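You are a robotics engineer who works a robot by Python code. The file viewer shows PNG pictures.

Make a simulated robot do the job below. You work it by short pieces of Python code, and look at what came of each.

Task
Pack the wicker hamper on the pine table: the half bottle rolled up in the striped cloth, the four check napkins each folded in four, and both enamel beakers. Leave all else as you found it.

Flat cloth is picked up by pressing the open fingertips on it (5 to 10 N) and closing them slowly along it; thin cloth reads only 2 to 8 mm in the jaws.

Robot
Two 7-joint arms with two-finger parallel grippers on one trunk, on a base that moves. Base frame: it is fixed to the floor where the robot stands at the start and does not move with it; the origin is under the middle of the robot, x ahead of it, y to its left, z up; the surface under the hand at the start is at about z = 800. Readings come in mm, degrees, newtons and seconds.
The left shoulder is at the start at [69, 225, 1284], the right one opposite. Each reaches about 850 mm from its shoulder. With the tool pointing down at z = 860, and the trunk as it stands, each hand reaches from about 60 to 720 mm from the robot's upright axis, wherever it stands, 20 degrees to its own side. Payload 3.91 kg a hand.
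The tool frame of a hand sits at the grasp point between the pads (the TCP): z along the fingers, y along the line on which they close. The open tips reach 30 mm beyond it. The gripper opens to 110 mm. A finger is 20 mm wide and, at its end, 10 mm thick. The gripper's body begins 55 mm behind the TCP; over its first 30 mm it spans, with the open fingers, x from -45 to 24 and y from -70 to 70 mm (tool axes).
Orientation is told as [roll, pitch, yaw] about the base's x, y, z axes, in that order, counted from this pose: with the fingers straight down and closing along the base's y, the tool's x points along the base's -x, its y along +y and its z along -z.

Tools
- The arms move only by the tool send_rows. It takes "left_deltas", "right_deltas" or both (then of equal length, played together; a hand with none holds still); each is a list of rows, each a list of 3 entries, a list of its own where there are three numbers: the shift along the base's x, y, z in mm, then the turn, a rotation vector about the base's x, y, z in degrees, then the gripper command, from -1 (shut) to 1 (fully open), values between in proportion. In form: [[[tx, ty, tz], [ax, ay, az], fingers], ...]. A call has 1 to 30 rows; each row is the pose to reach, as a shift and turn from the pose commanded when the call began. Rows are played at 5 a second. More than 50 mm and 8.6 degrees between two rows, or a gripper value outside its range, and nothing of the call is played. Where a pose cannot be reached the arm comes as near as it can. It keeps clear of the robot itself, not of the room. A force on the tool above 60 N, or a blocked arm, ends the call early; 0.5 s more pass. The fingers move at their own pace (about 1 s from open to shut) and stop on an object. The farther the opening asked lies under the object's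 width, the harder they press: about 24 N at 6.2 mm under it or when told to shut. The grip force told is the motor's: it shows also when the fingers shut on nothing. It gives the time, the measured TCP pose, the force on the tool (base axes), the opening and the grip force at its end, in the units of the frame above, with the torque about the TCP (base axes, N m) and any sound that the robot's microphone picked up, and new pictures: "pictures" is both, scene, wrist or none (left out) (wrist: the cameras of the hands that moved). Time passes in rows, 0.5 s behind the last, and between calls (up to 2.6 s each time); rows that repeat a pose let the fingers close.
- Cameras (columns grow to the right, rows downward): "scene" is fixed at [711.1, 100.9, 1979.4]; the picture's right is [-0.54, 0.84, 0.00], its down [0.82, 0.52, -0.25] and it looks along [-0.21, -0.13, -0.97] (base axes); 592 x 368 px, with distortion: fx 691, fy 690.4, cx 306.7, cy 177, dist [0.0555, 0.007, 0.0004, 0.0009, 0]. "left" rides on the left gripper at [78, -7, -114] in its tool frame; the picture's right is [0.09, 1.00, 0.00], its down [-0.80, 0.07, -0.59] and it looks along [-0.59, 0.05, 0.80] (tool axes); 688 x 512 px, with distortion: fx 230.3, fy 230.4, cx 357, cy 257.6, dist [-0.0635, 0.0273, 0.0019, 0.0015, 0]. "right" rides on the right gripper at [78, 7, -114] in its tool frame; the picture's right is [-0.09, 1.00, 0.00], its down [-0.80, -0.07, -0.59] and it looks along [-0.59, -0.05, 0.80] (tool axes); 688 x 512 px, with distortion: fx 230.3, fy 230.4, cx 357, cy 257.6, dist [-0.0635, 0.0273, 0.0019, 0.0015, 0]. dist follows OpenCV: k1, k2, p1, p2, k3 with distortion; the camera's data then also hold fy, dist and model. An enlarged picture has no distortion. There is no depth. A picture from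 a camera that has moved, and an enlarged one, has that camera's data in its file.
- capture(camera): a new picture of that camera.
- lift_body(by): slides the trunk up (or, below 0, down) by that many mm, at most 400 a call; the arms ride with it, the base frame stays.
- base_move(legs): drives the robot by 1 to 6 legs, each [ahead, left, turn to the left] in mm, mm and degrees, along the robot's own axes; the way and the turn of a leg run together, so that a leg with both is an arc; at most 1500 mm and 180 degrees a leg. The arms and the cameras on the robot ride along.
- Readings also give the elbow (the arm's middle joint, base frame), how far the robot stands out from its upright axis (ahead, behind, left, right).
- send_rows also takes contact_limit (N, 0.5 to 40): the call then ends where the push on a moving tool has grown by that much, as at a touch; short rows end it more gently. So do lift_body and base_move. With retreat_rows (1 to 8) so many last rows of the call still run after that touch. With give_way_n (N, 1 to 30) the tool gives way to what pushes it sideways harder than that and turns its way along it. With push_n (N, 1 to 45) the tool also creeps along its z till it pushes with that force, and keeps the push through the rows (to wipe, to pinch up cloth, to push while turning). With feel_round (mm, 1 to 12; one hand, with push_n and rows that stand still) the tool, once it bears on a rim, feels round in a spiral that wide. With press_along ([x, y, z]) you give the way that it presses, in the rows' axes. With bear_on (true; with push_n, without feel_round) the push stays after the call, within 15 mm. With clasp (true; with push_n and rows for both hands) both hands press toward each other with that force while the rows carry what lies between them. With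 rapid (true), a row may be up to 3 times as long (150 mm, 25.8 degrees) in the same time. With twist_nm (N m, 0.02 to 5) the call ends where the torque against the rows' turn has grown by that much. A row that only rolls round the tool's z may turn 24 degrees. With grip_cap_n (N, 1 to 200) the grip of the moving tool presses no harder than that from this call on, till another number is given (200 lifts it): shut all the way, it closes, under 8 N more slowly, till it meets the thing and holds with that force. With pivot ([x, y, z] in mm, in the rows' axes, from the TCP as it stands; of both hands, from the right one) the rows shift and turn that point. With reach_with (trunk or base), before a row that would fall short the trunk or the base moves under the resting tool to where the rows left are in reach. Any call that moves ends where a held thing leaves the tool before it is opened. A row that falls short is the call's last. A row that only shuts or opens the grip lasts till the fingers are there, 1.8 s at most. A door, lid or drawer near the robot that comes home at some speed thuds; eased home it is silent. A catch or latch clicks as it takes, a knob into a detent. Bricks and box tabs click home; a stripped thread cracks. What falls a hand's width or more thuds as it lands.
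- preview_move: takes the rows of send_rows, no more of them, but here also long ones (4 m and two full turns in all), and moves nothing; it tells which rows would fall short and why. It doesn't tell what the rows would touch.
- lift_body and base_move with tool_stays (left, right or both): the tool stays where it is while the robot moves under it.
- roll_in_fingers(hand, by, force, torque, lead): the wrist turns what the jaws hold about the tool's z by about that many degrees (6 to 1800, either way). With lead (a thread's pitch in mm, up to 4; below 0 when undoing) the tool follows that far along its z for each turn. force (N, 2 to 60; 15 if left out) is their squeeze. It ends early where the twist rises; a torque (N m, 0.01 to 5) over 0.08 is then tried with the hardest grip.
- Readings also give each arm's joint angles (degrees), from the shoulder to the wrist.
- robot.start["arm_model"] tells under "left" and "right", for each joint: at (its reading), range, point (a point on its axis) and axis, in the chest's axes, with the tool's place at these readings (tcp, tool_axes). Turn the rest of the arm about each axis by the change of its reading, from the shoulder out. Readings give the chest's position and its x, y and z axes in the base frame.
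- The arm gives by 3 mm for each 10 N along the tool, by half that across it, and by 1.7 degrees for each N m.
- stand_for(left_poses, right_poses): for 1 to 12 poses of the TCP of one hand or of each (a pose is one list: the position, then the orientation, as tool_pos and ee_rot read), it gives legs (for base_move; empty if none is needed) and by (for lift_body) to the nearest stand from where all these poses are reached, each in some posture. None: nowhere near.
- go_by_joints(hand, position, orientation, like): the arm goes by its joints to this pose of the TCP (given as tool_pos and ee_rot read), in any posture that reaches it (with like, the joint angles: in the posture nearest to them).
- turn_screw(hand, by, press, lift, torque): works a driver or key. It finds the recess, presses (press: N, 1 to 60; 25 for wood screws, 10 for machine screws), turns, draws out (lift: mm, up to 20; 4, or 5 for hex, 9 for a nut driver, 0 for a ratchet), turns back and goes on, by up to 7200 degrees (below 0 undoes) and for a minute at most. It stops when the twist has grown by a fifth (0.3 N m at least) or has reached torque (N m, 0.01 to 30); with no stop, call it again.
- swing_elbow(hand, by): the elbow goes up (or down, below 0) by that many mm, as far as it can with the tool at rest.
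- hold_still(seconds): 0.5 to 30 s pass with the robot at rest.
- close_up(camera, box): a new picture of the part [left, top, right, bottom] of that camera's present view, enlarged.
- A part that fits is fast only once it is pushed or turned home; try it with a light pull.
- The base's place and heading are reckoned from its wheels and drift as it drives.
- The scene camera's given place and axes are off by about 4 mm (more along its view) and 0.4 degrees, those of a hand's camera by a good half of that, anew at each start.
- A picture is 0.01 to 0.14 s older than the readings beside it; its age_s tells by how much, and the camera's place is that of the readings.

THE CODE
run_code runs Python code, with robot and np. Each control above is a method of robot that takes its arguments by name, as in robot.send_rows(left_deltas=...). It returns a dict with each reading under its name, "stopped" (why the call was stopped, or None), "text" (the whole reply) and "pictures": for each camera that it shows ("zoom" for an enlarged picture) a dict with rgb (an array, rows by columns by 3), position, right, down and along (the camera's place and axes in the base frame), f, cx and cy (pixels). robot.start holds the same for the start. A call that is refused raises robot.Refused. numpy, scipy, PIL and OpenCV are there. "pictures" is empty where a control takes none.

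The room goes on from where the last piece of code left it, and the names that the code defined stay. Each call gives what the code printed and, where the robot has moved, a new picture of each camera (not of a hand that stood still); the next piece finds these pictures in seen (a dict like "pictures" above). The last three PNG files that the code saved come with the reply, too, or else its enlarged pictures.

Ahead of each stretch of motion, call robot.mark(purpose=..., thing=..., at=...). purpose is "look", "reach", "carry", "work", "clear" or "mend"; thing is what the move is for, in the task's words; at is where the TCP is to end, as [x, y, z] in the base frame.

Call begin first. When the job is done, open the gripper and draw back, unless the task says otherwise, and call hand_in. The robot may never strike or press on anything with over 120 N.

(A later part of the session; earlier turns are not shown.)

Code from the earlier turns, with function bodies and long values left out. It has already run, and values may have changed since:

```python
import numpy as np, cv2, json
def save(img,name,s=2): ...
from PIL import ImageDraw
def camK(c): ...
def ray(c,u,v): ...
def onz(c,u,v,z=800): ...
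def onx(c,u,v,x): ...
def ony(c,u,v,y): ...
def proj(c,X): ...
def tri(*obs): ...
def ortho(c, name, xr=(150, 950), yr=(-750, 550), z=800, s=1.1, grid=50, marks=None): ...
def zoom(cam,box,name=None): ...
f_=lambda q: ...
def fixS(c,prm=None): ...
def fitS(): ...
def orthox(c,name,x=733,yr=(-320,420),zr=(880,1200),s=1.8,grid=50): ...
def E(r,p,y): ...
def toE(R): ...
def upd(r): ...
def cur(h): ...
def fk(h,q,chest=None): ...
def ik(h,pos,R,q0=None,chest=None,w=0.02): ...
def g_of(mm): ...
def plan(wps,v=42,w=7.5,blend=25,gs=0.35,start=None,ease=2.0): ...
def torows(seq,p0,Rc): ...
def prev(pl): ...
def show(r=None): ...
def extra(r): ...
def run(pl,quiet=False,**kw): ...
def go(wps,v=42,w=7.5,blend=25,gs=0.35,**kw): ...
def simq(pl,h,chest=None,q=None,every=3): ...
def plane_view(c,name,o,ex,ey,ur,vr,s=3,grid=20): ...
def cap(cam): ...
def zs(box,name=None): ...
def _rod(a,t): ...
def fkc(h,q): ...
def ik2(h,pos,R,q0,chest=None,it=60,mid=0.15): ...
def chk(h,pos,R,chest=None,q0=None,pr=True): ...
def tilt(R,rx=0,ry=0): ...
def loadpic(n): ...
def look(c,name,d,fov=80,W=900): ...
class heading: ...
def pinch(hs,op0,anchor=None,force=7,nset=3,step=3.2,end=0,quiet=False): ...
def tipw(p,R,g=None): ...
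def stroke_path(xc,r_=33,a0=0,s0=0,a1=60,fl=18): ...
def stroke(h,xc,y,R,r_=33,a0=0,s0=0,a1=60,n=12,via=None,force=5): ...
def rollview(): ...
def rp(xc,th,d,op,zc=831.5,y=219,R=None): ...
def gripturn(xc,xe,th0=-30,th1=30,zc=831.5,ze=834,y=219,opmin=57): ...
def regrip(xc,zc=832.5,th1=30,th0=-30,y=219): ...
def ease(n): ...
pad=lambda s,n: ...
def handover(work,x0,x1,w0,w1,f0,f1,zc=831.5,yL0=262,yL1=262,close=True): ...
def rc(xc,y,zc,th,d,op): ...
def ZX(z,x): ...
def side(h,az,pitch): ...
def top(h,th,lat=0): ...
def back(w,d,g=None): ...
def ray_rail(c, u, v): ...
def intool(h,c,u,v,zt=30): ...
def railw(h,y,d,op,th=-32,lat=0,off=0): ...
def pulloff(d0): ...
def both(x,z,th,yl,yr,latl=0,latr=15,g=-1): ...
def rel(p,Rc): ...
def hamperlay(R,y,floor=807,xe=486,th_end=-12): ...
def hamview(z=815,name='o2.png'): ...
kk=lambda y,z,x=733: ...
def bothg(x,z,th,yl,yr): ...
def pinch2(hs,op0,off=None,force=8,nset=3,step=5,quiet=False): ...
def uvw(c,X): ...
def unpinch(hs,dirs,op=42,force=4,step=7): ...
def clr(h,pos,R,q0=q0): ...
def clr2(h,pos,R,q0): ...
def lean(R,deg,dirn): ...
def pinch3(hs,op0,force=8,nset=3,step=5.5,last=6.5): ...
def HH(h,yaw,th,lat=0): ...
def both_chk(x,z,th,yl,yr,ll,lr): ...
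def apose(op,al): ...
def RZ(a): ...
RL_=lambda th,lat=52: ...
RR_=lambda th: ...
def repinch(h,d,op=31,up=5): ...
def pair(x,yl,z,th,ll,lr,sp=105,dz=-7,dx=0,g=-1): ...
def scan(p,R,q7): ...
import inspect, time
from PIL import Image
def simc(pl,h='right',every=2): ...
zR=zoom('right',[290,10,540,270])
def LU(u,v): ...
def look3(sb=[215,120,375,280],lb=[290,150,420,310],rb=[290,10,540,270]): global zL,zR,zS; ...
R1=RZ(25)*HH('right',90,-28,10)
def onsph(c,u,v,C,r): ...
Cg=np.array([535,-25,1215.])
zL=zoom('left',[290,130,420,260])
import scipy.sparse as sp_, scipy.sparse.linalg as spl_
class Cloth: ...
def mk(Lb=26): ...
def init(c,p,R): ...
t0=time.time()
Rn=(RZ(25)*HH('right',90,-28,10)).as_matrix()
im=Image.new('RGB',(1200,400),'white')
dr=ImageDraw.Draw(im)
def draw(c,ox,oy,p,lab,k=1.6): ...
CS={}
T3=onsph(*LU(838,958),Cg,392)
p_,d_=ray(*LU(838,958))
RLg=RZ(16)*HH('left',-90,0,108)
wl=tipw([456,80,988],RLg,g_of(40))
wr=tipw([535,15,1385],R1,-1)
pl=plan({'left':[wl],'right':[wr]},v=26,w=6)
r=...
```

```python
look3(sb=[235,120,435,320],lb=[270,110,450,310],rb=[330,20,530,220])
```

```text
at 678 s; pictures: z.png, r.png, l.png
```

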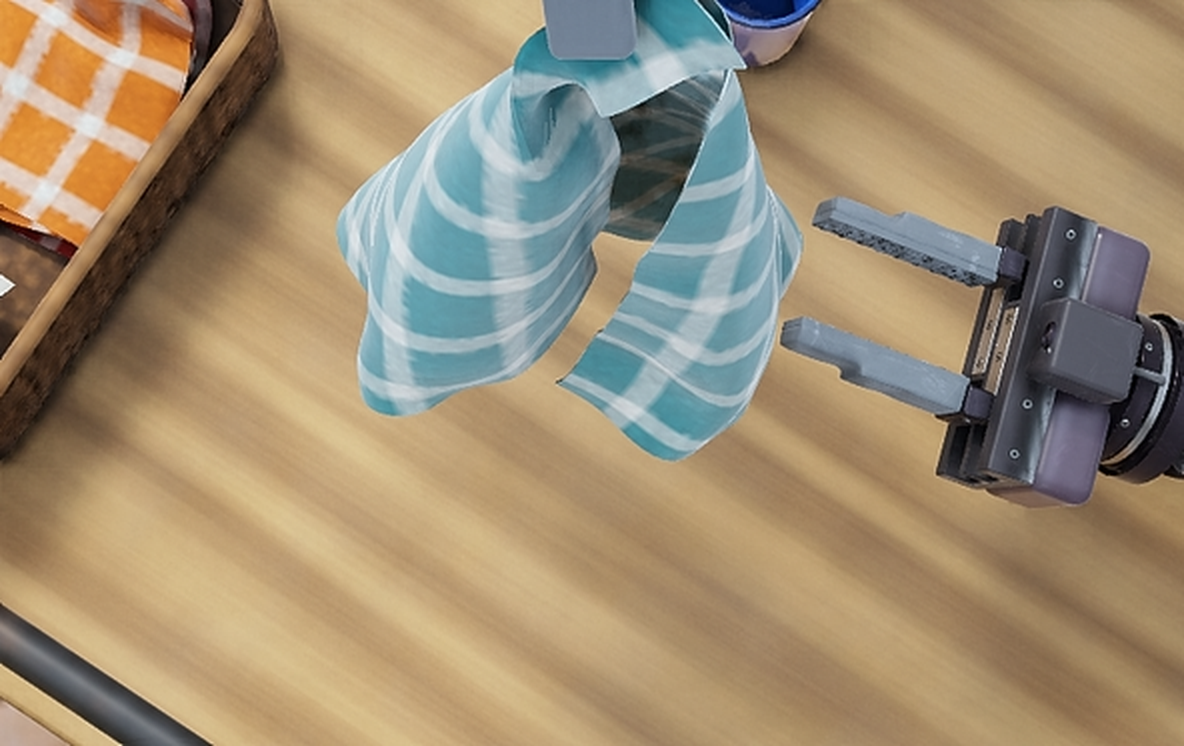

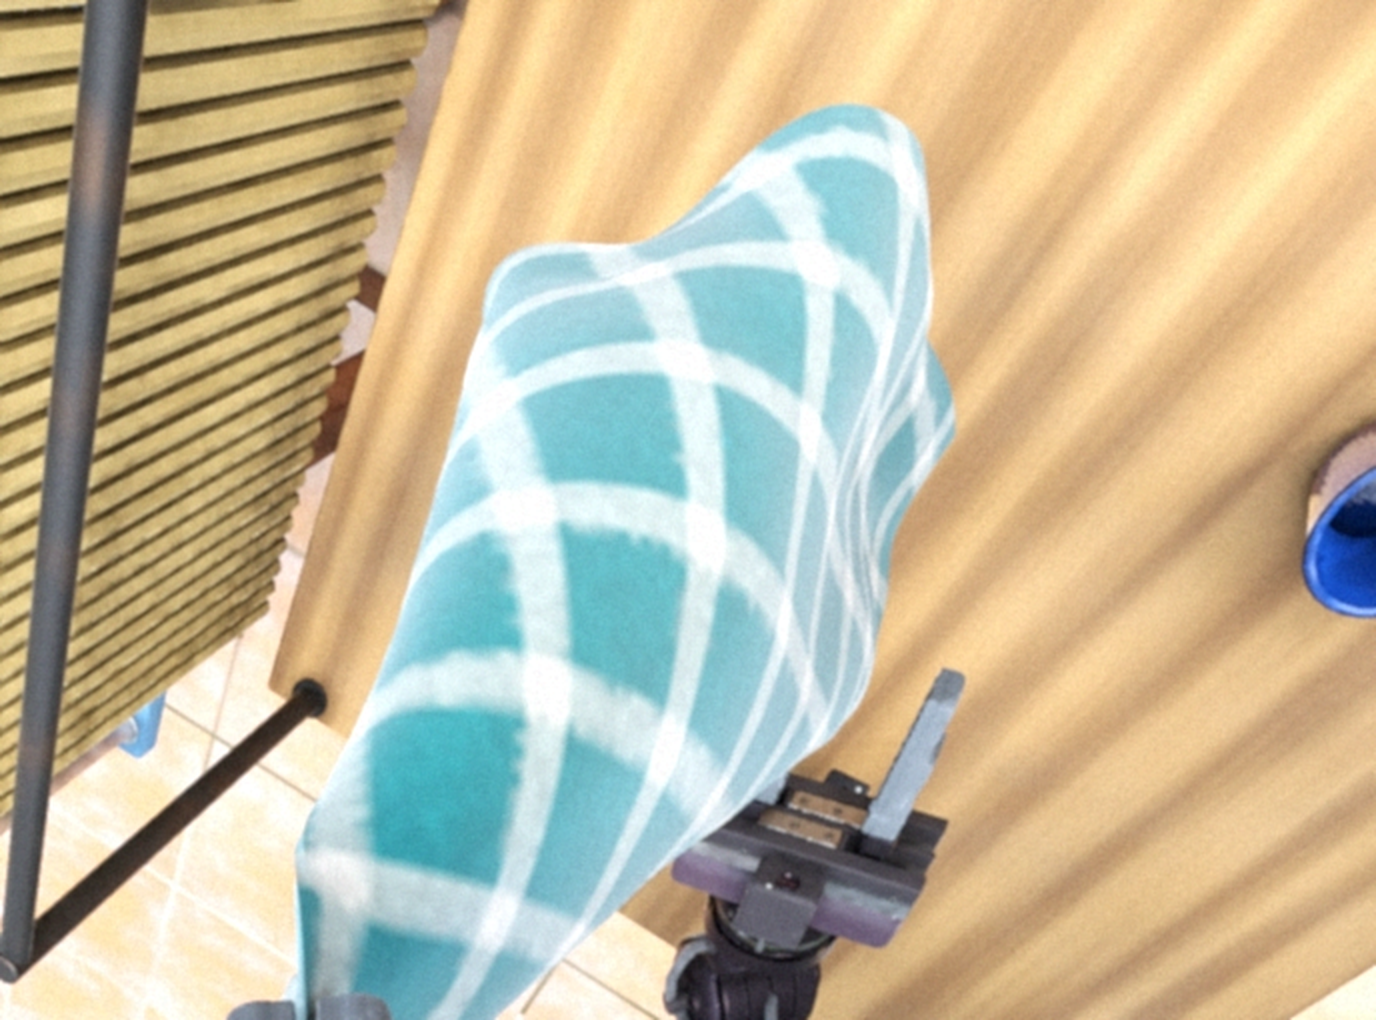

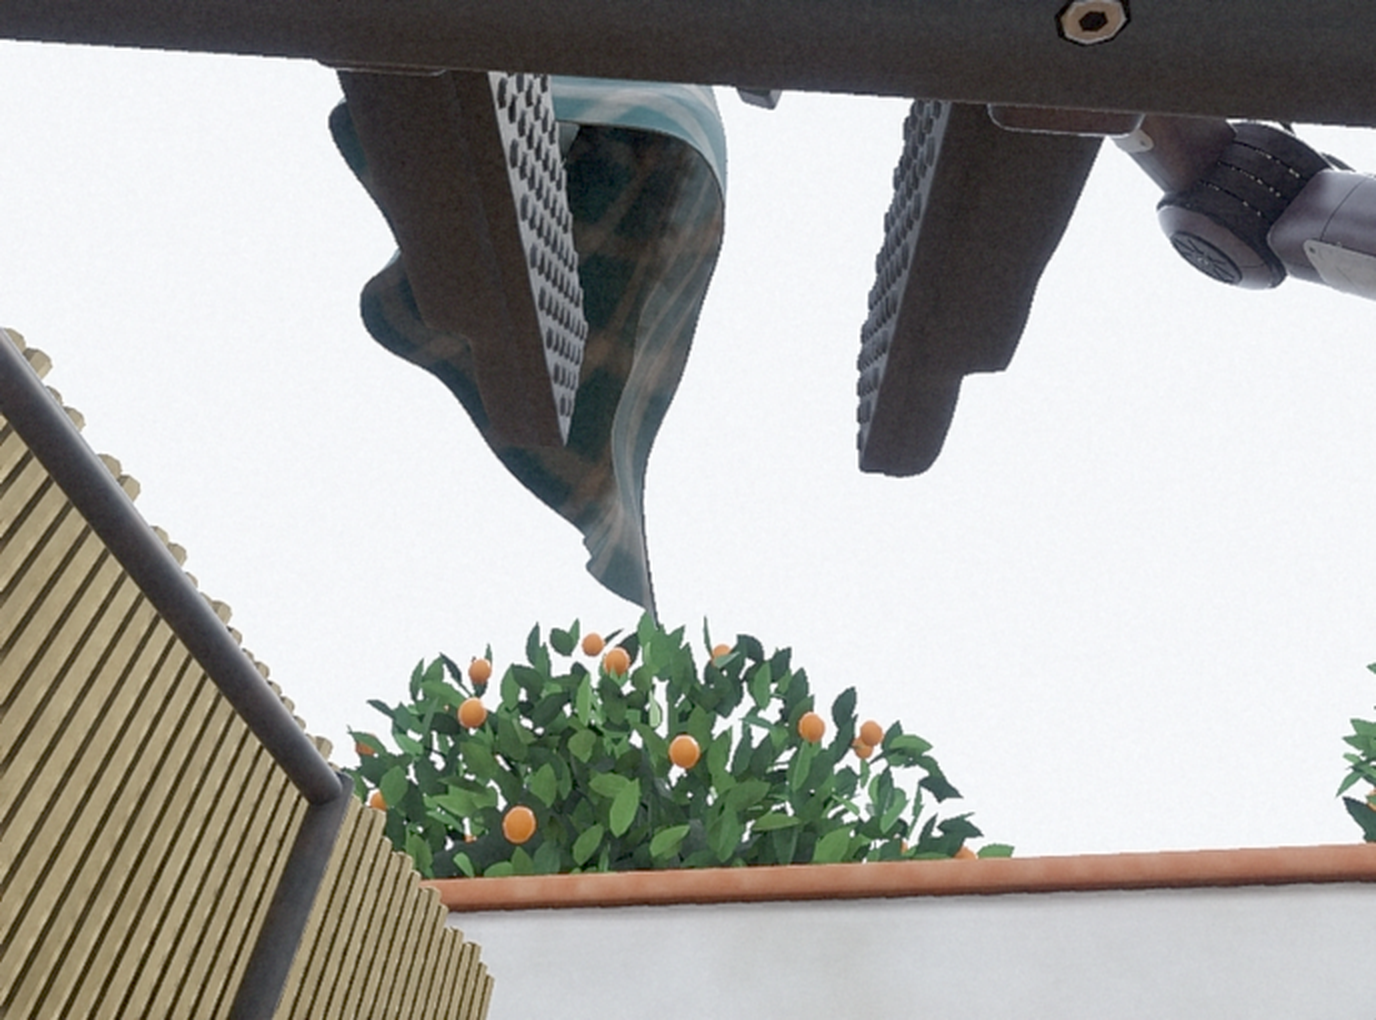

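```python
def cross2(p1,d1,p2,d2):
    A=np.zeros((3,3));b=np.zeros(3)
    for p,d in((p1,d1),(p2,d2)):
        M=np.eye(3)-np.outer(d,d);A+=M;b+=M@p
    X=np.linalg.solve(A,b);return X,np.linalg.norm((np.eye(3)-np.outer(d1,d1))@(X-p1))
sh=np.array([-0.6,39.7,169.8])
p2,d2=ray(*LU(657,628));X,e=cross2(p_+sh,d_,p2,d2);print(X.round(1),e,np.linalg.norm(X-Cg-sh))
T3=X
pL,RL=cur('left');M=RL.as_matrix();print('T3 in tool',(M.T@(T3-pL)).round(1))
for u,v in[(645,500),(660,430),(700,320),(724,200),(590,570),(520,480)]:
    p3,d3=ray(*LU(u,v));print((u,v),[(M.T@(p3+d3*s_-pL)).round(0) for s_ in(220,250,280)])
z1=zoom('left',[340,170,400,240]);a=(255*(z1['rgb']/255.)**0.55).astype(np.uint8);Image.fromarray(a[::-1,::-1]).save('l.png')
```

```text
[ 486.1    3.4 1014.9] 0.9689455565217984 373.22686415566636
T3 in tool [ -0.2   7.8 116.3]
(645, 500) [array([-14.,  12.,  86.]), array([-26.,  14., 113.]), array([-38.,  17., 140.])]
(660, 430) [array([-26.,  10.,  80.]), array([-40.,  12., 106.]), array([-54.,  14., 133.])]
(700, 320) [array([-44.,   4.,  69.]), array([-61.,   5.,  94.]), array([-77.,   7., 119.])]
(724, 200) [array([-63.,   1.,  55.]), array([-82.,   2.,  79.]), array([-101.,    3.,  102.])]
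(590, 570) [array([-1., 20., 90.]), array([-11.,  24., 118.]), array([-22.,  28., 145.])]
(520, 480) [array([-14.,  35.,  82.]), array([-26.,  41., 109.]), array([-39.,  46., 135.])]
at 678 s; pictures: l.png
```

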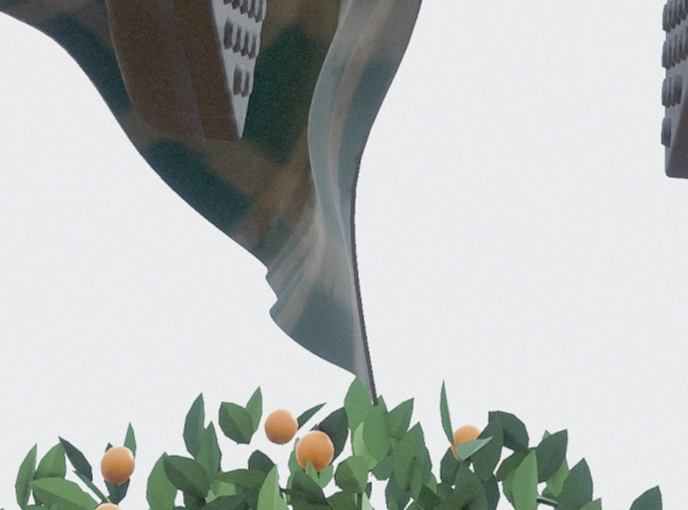

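```python
pG=pL+M@np.array([-26,15.5,94.]);pM=pL+M@np.array([-22,14,55.])
print(pG.round(0))
robot.mark(purpose='reach',thing='bottom corner of the hanging teal napkin',at=list(map(float,pG.round(0))))
pl=plan({'left':[(pM,RLg,g_of(42)),(pG,RLg,g_of(42))]},v=20,w=6,blend=15)
pl['left']+=[(pG,RLg,g_of(28)),(pG,RLg,g_of(14)),(pG,RLg,-1),(pG,RLg,-1)]
r=run(pl)
z1=zoom('left',[300,170,420,290]);a=(255*(z1['rgb']/255.)**0.55).astype(np.uint8);Image.fromarray(a[::-1,::-1]).save('l.png')
```

```text
[ 486.   34. 1032.]
  >> left_mean force: [0.52, -1.85, -2.3]
  >> right_mean force: [0.75, 2.36, -0.84]
  >> left joints allow a turn about the tool's z of: [260.0, -170.0]
  >> stops so far: 1
L [485.6, 33.2, 1032.6] [-180.0, -72.2, 105.8] F [0.6, -1.6, -2.2] op 1.8 gf 23.9 q [21, 43, -53, 93, -4, 47, 43]
R [524.5, 3.6, 1410.4] [-28.5, -9.1, 119.9] F [0.8, 2.4, -0.7] op 2.0 gf 24.3 q [152, 17, -116, 82, -58, 47, 53]
t 681.5 chest [2.8, -0.2, 1294.6] base [3.9, 0.6, -0.1]
at 682 s; pictures: scene, left, l.png
```

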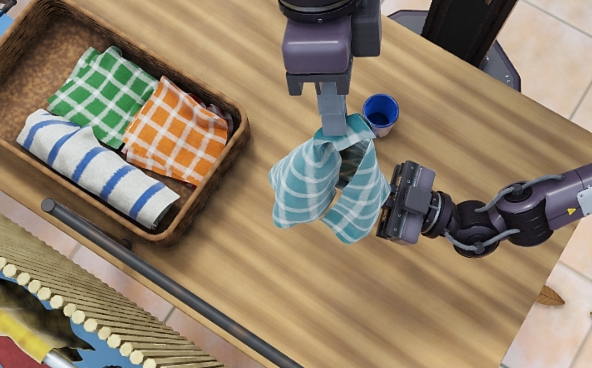

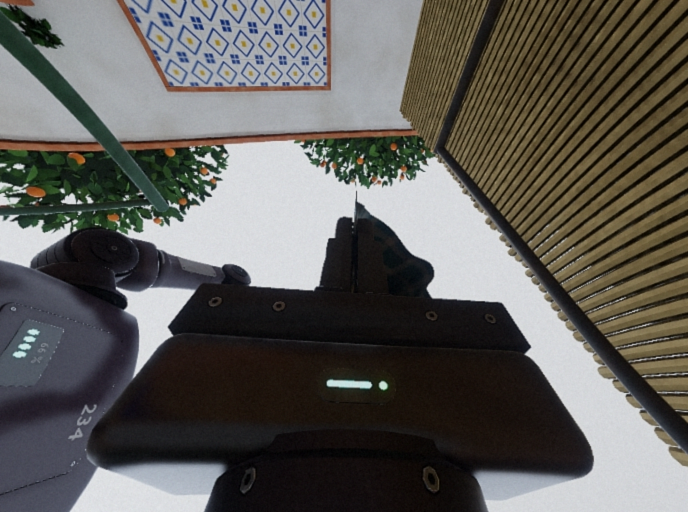

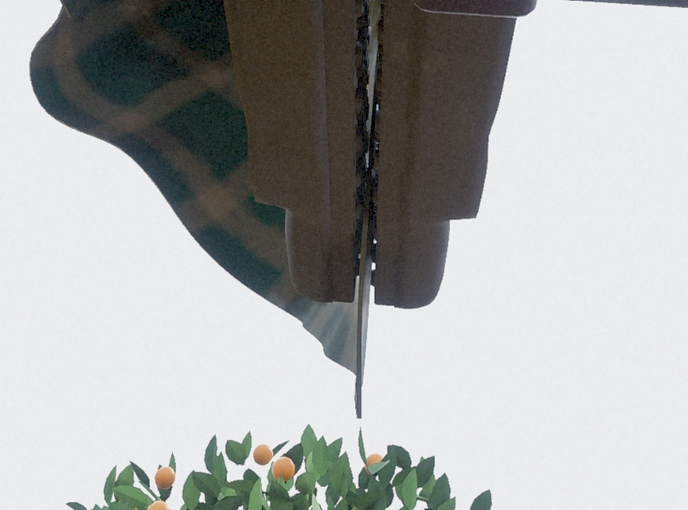

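```python
WL=[tipw([515,88,1082],RZ(10)*HH('left',-90,0,75),-1),tipw([530,133,1150],HH('left',-90,-6,40),-1),tipw([535,115,1208],HH('left',-90,-10,10),-1),tipw([535,70,1218],HH('left',-90,-12,-8),-1)]
WR=[tipw([535,-85,1335],RZ(15)*HH('right',90,-22,20),-1),tipw([535,-160,1250],RZ(5)*HH('right',90,-15,30),-1),tipw([525,-180,1125],HH('right',90,-8,42),-1),tipw([505,-120,995],RZ(-8)*HH('right',90,0,55),-1)]
pl=plan({'left':WL,'right':WR},v=36,w=7,blend=25)
tip=lambda s:s[0]+30*s[1].as_matrix()[:,2]
print([int(np.linalg.norm(tip(a)-tip(b))) for a,b in zip(pl['left'],pl['right'])])
simq(pl,'left');simc(pl,every=3);r=prev(pl)
```

```text
[336, 321, 310, 304, 303, 299, 294, 291, 294, 299, 302, 297, 293, 295, 298, 294, 288, 286, 290, 294]
0 [ 488.   41. 1038.] [ 23.  45. -53.  94.  -6.  45.  44.] 0.0 0.0 elbow [ 166.  428. 1094.]
3 [ 503.   91. 1072.] [ 36.  59. -53. 101. -23.  37.  50.] 0.0 0.0 elbow [ 178.  474. 1164.]
6 [ 515.  127. 1114.] [ 56.  62. -56. 101. -48.  32.  50.] 0.0 0.0 elbow [ 205.  483. 1216.]
9 [ 525.  146. 1161.] [ 78.  55. -62.  96. -74.  25.  46.] 0.0 0.0 elbow [ 252.  463. 1265.]
12 [ 529.  136. 1205.] [104.  45. -81.  93. -83.  21.  52.] 0.0 0.0 elbow [ 286.  426. 1352.]
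15 [ 530.  110. 1238.] [ 126.   29. -104.   90.  -83.   26.   61.] 0.0 0.0 elbow [ 291.  355. 1452.]
18 [ 529.   71. 1246.] [ 135.   11. -115.   83.  -83.   32.   65.] 0.0 0.0 elbow [ 287.  267. 1497.]
19 [ 529.   66. 1247.] [ 136.    8. -117.   82.  -83.   33.   66.] 0.0 0.0 elbow [ 285.  252. 1502.]
0 [ 525.   -5. 1406.] q [ 151.   18. -116.   82.  -58.   47.   53.] err 0 0.0 elbow [ 219. -300. 1544.] wrist [ 461.  -74. 1571.] post 260
3 [ 527.  -67. 1376.] q [ 149.   29. -118.   88.  -58.   47.   53.] err 0 0.0 elbow [ 217. -352. 1523.] wrist [ 474. -143. 1542.] post 224
6 [ 528. -120. 1336.] q [ 146.   38. -121.   93.  -58.   46.   52.] err 0 0.0 elbow [ 213. -396. 1494.] wrist [ 485. -205. 1501.] post 193
9 [ 529. -164. 1287.] q [ 143.   47. -124.   96.  -56.   45.   52.] err 0 0.0 elbow [ 209. -432. 1460.] wrist [ 493. -259. 1447.] post 169
12 [ 526. -188. 1211.] q [ 134.   56. -126.  100.  -49.   42.   53.] err 0 0.0 elbow [ 206. -463. 1413.] wrist [ 499. -301. 1361.] post 152
15 [ 518. -189. 1121.] q [ 121.   62. -128.  102.  -37.   40.   54.] err 0 0.0 elbow [ 209. -480. 1367.] wrist [ 498. -321. 1256.] post 146
18 [ 504. -150. 1026.] q [ 102.   61. -127.  101.  -18.   34.   61.] err 0 0.0 elbow [ 228. -478. 1318.] wrist [ 483. -302. 1139.] post 162
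19 [ 502. -144. 1012.] q [  99.   60. -126.  101.  -15.   34.   61.] err 0 0.0 elbow [ 232. -476. 1310.] wrist [ 480. -298. 1121.] post 165
every row is in reach
at 682 s; pictures: scene
```

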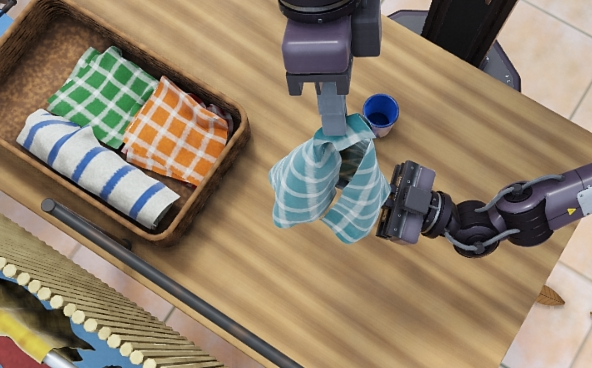

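```python
WL=[tipw([515,115,1082],RZ(10)*HH('left',-90,0,75),-1),tipw([530,178,1150],HH('left',-90,-6,40),-1),tipw([535,165,1208],HH('left',-90,-10,12),-1),tipw([535,115,1218],HH('left',-90,-12,-3),-1)]
WR=[tipw([535,-60,1335],RZ(15)*HH('right',90,-22,20),-1),tipw([540,-118,1250],RZ(5)*HH('right',90,-15,30),-1),tipw([532,-132,1125],HH('right',90,-8,42),-1),tipw([512,-72,990],RZ(-6)*HH('right',90,0,55),-1)]
pl=plan({'left':WL,'right':WR},v=34,w=7,blend=25)
print([int(np.linalg.norm(tip(a)-tip(b))) for a,b in zip(pl['left'],pl['right'])])
simc(pl,every=4);r=prev(pl)
if 'every row' in r['text']:
    robot.mark(purpose='carry',thing='teal check napkin, passed over to hang from the left hand',at=list(map(float,WL[-1][0].round(0))))
    r=run(pl)
    zS=zs([215,110,455,330],'z.png')
```

```text
[336, 321, 310, 305, 303, 300, 296, 294, 296, 302, 303, 298, 296, 298, 299, 293, 288, 287, 292, 295]
0 [ 525.   -3. 1406.] q [ 151.   18. -116.   82.  -57.   47.   53.] err 0 0.0 elbow [ 219. -298. 1544.] wrist [ 461.  -72. 1571.] post 260
4 [ 527.  -65. 1365.] q [ 147.   30. -118.   89.  -57.   47.   55.] err 0 0.0 elbow [ 223. -356. 1517.] wrist [ 478. -144. 1531.] post 225
8 [ 532. -114. 1303.] q [ 141.   41. -120.   95.  -55.   44.   57.] err 0 0.0 elbow [ 226. -406. 1475.] wrist [ 494. -206. 1465.] post 195
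12 [ 531. -144. 1205.] q [ 130.   52. -122.  101.  -46.   39.   59.] err 0 0.0 elbow [ 228. -449. 1414.] wrist [ 506. -258. 1354.] post 174
16 [ 520. -126. 1081.] q [ 110.   56. -123.  102.  -28.   34.   62.] err 0 0.0 elbow [ 243. -463. 1347.] wrist [ 502. -267. 1207.] post 177
19 [ 509.  -96. 1007.] q [  95.   53. -122.   99.  -14.   31.   64.] err 0 0.0 elbow [ 262. -453. 1302.] wrist [ 493. -251. 1116.] post 192
every row is in reach
  >> left joints allow a turn about the tool's z of: [250.0, -110.0]
  >> right joints allow a turn about the tool's z of: [120.0, -240.0]
  >> stops so far: 1
L [528.7, 112.2, 1247.4] [11.9, 2.8, -89.5] F [0.3, 0.2, 1.4] op 1.8 gf 24.0 q [137, 21, -116, 91, -80, 30, 64]
R [508.9, -96.6, 1007.9] [0.3, -54.6, 83.7] F [0.7, 1.8, 2.7] op 2.0 gf 23.7 q [96, 54, -122, 100, -15, 30, 64]
t 686.7 chest [3.8, -2.0, 1295.6] base [3.9, 0.6, -0.1]
at 687 s; pictures: scene, right, left, z.png
```

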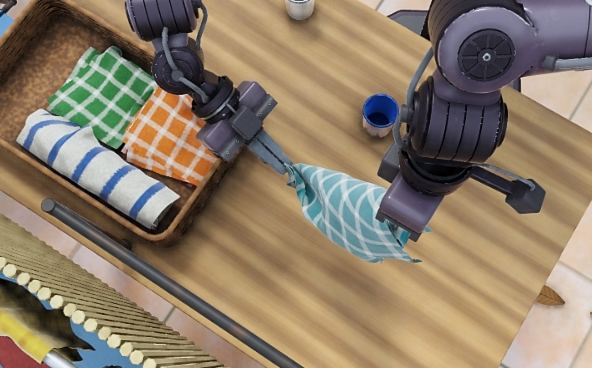

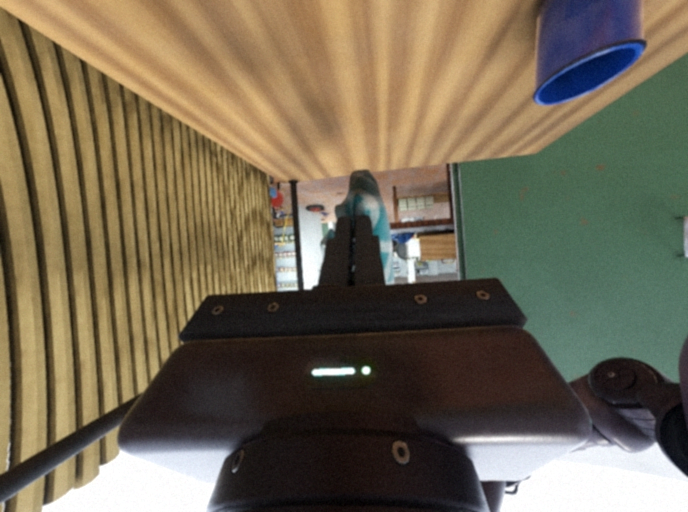

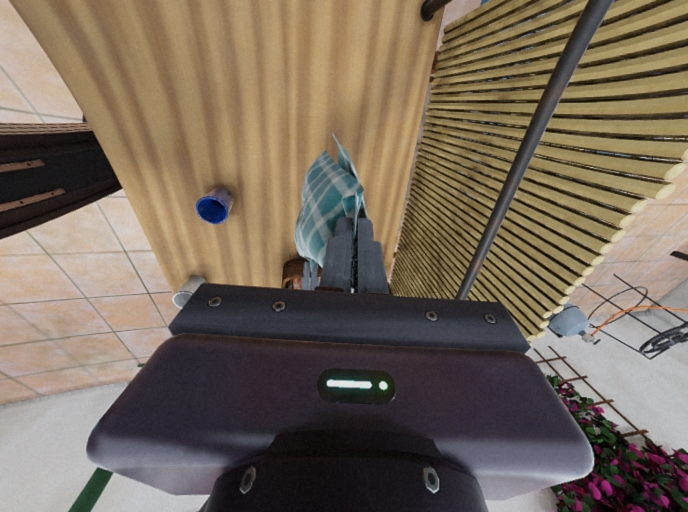

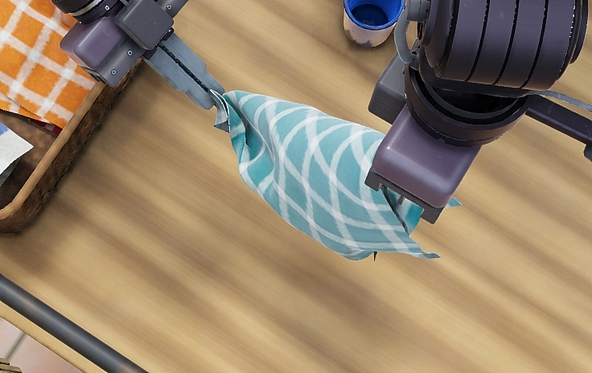

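```python
pR,RR=cur('right')
w=tipw([495,-105,995],RZ(-10)*HH('right',90,0,58),g_of(40))
robot.mark(purpose='clear',thing='let the first corner of the teal napkin go',at=list(map(float,w[0].round(0))))
pl=plan({'right':[(pR+[0,4,-4],RR,g_of(22)),(pR+[-3,-6,-4],RR,g_of(40)),w]},v=16,w=4,blend=8,gs=0.3)
r=run(pl)
def look2(sb,lb,rb):
    global zS,zR,zL
    zS=zs(sb);Image.fromarray(zS['rgb']).resize((zS['rgb'].shape[1]*2,zS['rgb'].shape[0]*2),Image.LANCZOS).save('z.png')
    zL=zoom('left',lb);Image.fromarray(zL['rgb']).resize((1376,1020),Image.LANCZOS).save('l.png')
    zR=zoom('right',rb);a=(255*(zR['rgb']/255.)**0.75).astype(np.uint8);Image.fromarray(a[::-1,::-1]).resize((1376,1020),Image.LANCZOS).save('r.png')
def RU(u,v): return (zR,687-u/2,509-v/2)
```

```text
>> right joints allow a turn about the tool's z of: [120.0, -240.0]
  >> stops so far: 1
L [529.3, 112.8, 1246.8] [11.9, 2.8, -89.5] F [0.3, 1.3, -0.7] op 1.8 gf 23.9 q [137, 21, -116, 91, -80, 30, 64]
R [491.4, -129.8, 1010.6] [-0.1, -58.3, 80.2] F [-0.9, 2.7, 0.2] op 39.7 gf 0.0 q [94, 63, -122, 105, -13, 30, 62]
t 688.8 chest [3.9, -2.2, 1295.6] base [4.0, 0.6, -0.1]
at 689 s; pictures: scene, right
```

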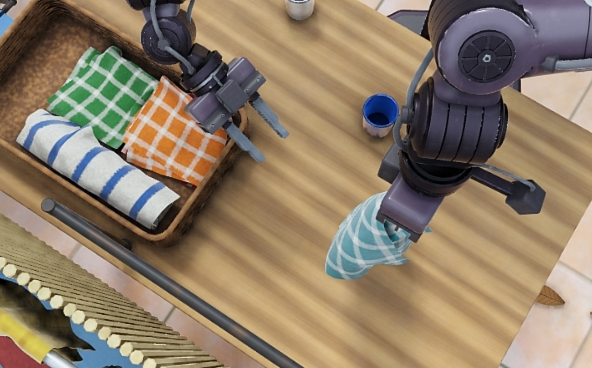

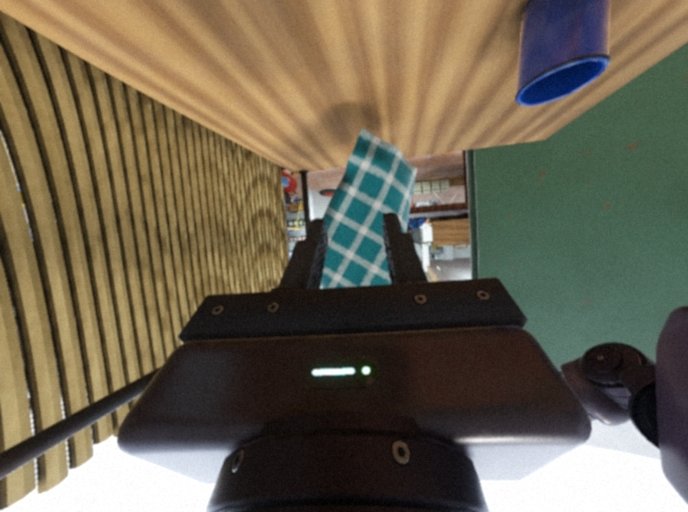

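```python
look2([270,140,470,310],[250,60,470,270],[270,130,440,310])
```

```text
at 692 s; pictures: z.png, l.png, r.png
```

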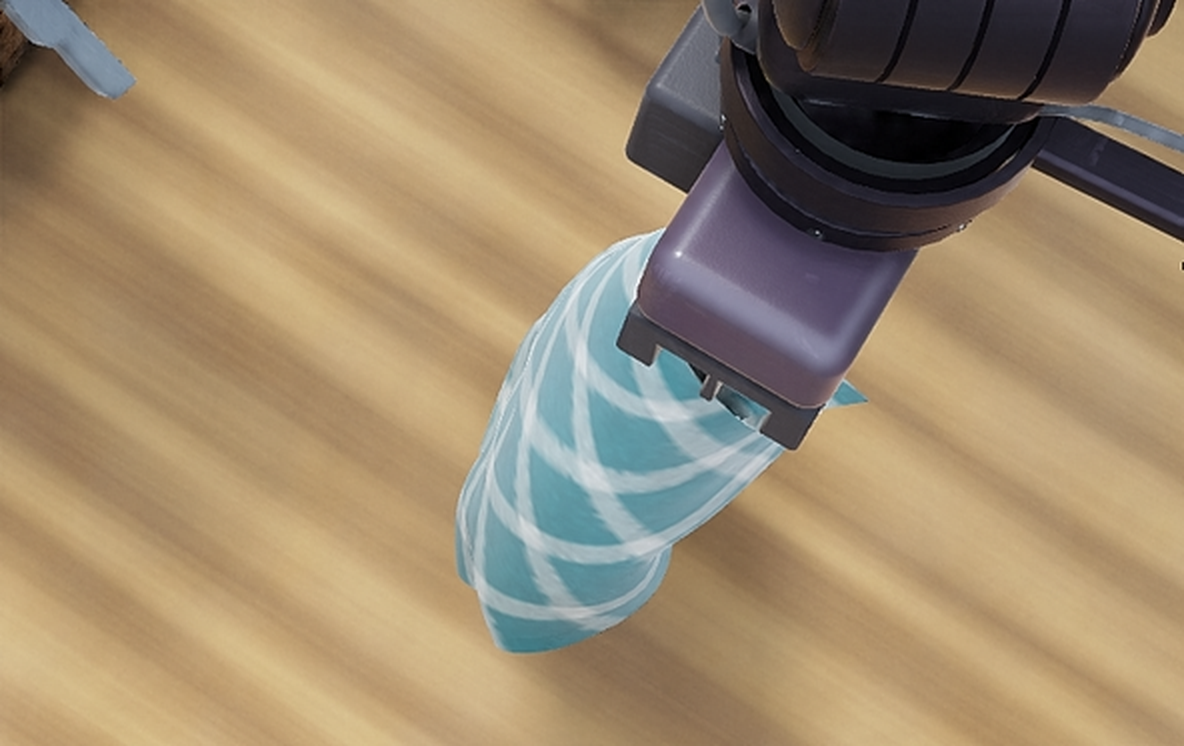

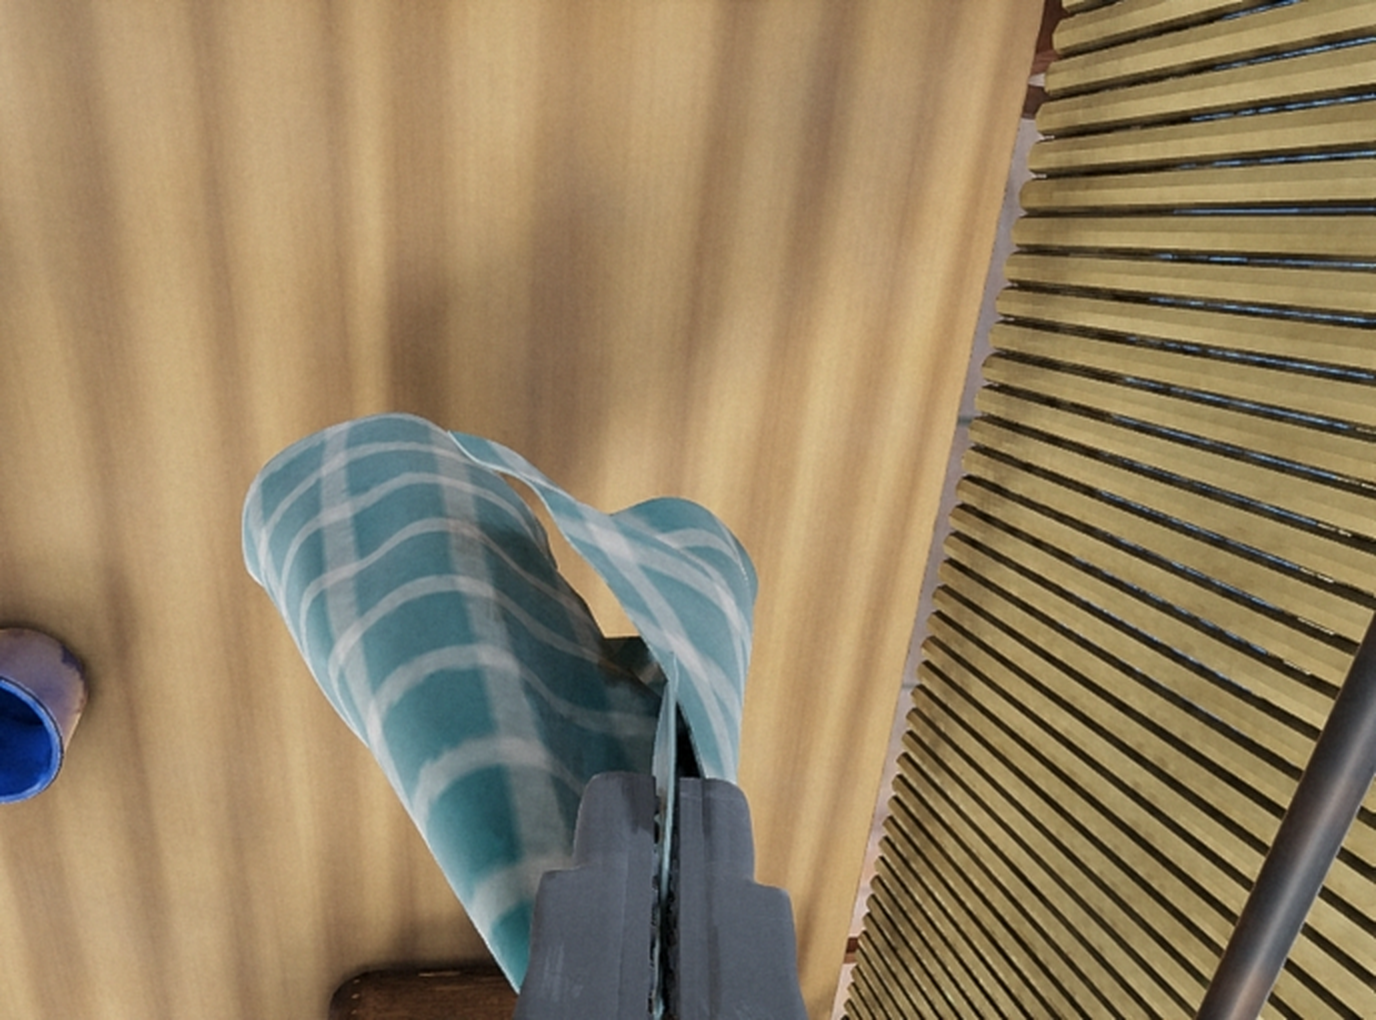

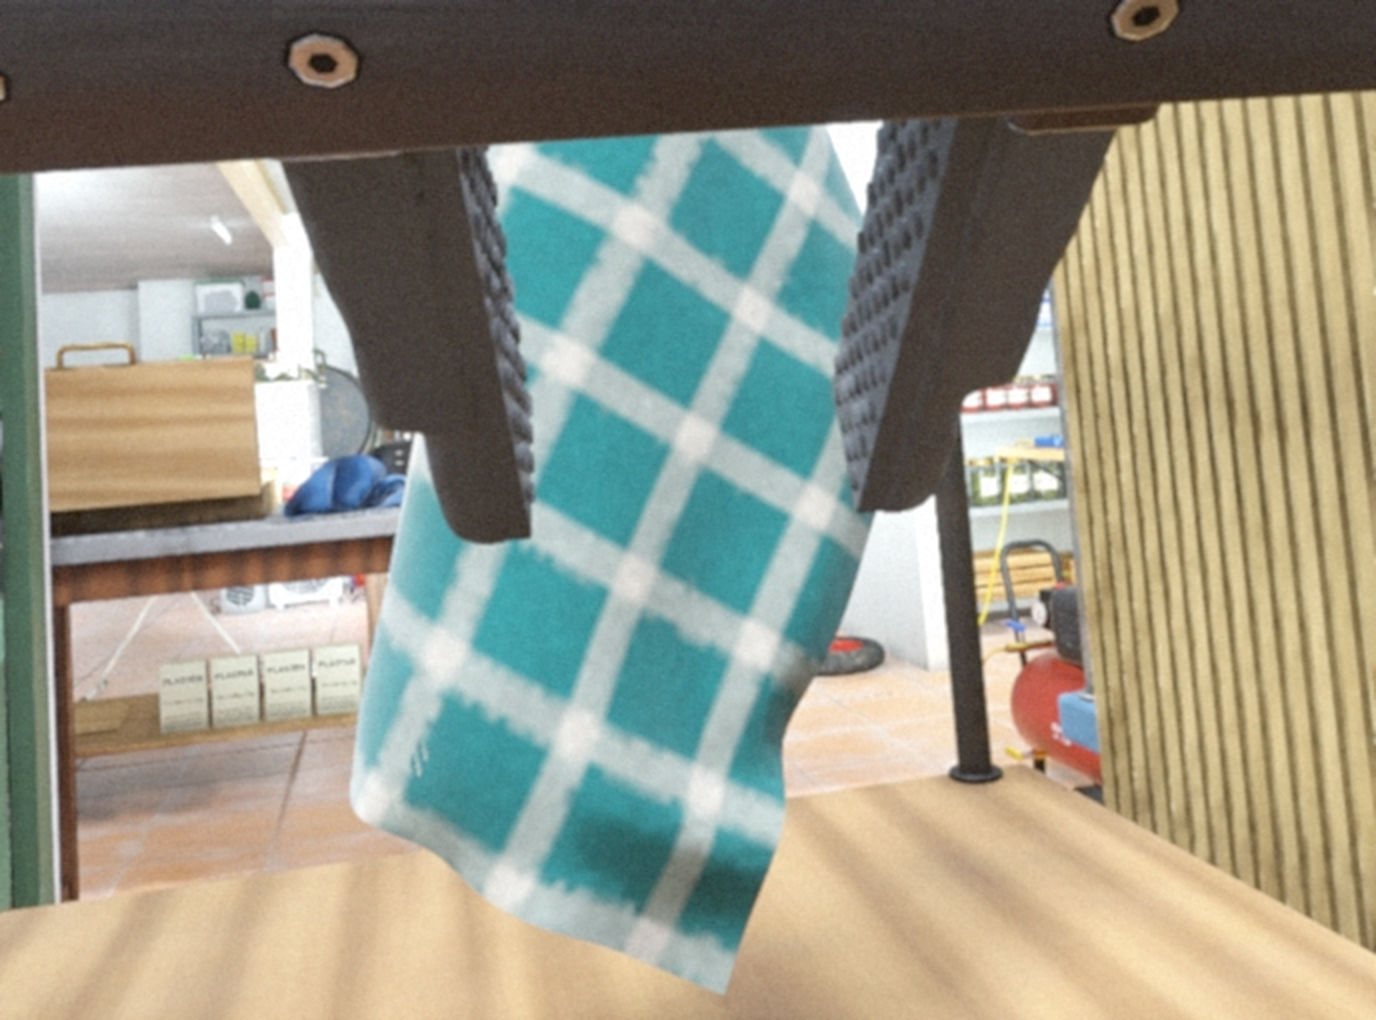

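```python
T4,e=tri((zS,868/2,403/2),(zL,448/2,432/2));print('T4',T4.round(0),e)
Cg=np.array([535,115,1218.]);print(np.linalg.norm(T4-Cg))
r4=np.linalg.norm(T4-Cg)
for nm,u,v,rr in[('a',490,441,r4+1),('b',545,477,r4+3),('c',608,515,r4+8),('d',670,497,r4+25),('edge',545,505,r4-70),('edge2',600,577,r4-130),('lobe',445,430,290),('lobe2',380,413,295),('lobe3',250,500,310),('T2',555,560,285)]:
    print(nm,onsph(zL,u/2,v/2,Cg,rr).round(0))
for a in(80,95,105):
    RLh=RZ(a)*HH('left',-90,-12,-3)
    w=tipw([545,60,1228],RLh,-1);pl=plan({'left':[w]},v=30,w=7);print(a,RLh.as_matrix()[:,2].round(2));simq(pl,'left',every=30);r=prev(pl)
```

```text
T4 [ 507.  149. 1107.] [0.6, 0.6]
119.14988487442515
a [ 515.  147. 1104.]
b [ 528.  139. 1098.]
c [ 544.  130. 1092.]
d [ 562.  132. 1077.]
edge [ 518.  151. 1189.]
edge2 [ 523.  145. 1208.]
lobe [511. 123. 929.]
lobe2 [489. 127. 927.]
lobe3 [441.  95. 923.]
T2 [551.  81. 935.]
80 [-0.02  0.21 -0.98]
0 [ 530.  111. 1247.] [ 136.   20. -116.   89.  -81.   31.   66.] 0.0 0.0 elbow [ 277.  309. 1497.]
12 [ 545.   54. 1257.] [ 138.  -16. -145.   58.  -83.   68.  126.] 0.0 0.0 elbow [ 274.  132. 1496.]
left hand would fall short: row 13 (row 13: the arm would meet the robot's body; short by 2.0 mm and 3.0 degrees; the last pose is in reach with the trunk moved by 50.0 mm; with reach_with the robot looks for a place from which the rows are in reach)
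95 [-0.07  0.2  -0.98]
0 [ 530.  111. 1247.] [ 136.   20. -117.   89.  -81.   31.   66.] 0.0 0.0 elbow [ 277.  309. 1497.]
15 [ 547.   54. 1257.] [ 137.  -15. -146.   58.  -83.   70.  140.] 2.8 1.9 elbow [ 276.  134. 1495.]
left hand would fall short: row 14, 15, 16 (row 14: the arm would meet the robot's body; short by 2.0 mm and 3.0 degrees; the last pose is in reach with the trunk moved by 50.0 mm; with reach_with the robot looks for a place from which the rows are in reach)
105 [-0.1   0.19 -0.98]
0 [ 530.  111. 1247.] [ 136.   20. -117.   89.  -81.   31.   66.] 0.0 0.0 elbow [ 277.  309. 1497.]
16 [ 548.   54. 1257.] [ 137.  -15. -146.   57.  -83.   71.  149.] 4.4 3.0 elbow [ 278.  138. 1494.]
left hand would fall short: row 14, 15, 16, 17 (row 14: the arm would meet the robot's body; short by 2.0 mm and 3.0 degrees; the last pose is in reach with the trunk moved by 50.0 mm; with reach_with the robot looks for a place from which the rows are in reach)
at 694 s; pictures: scene
```

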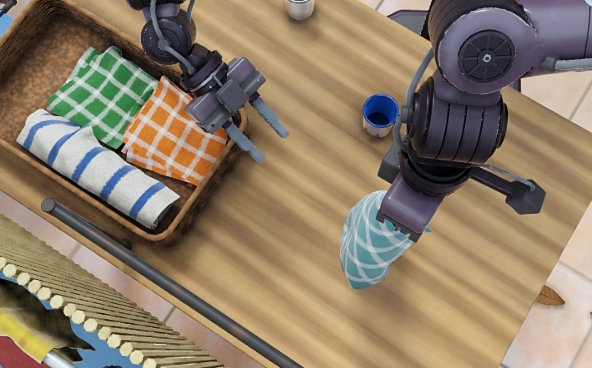

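```python
look2([325,180,445,300],[270,120,420,270],[270,120,440,300])
```

```text
at 694 s; pictures: z.png, l.png, r.png
```

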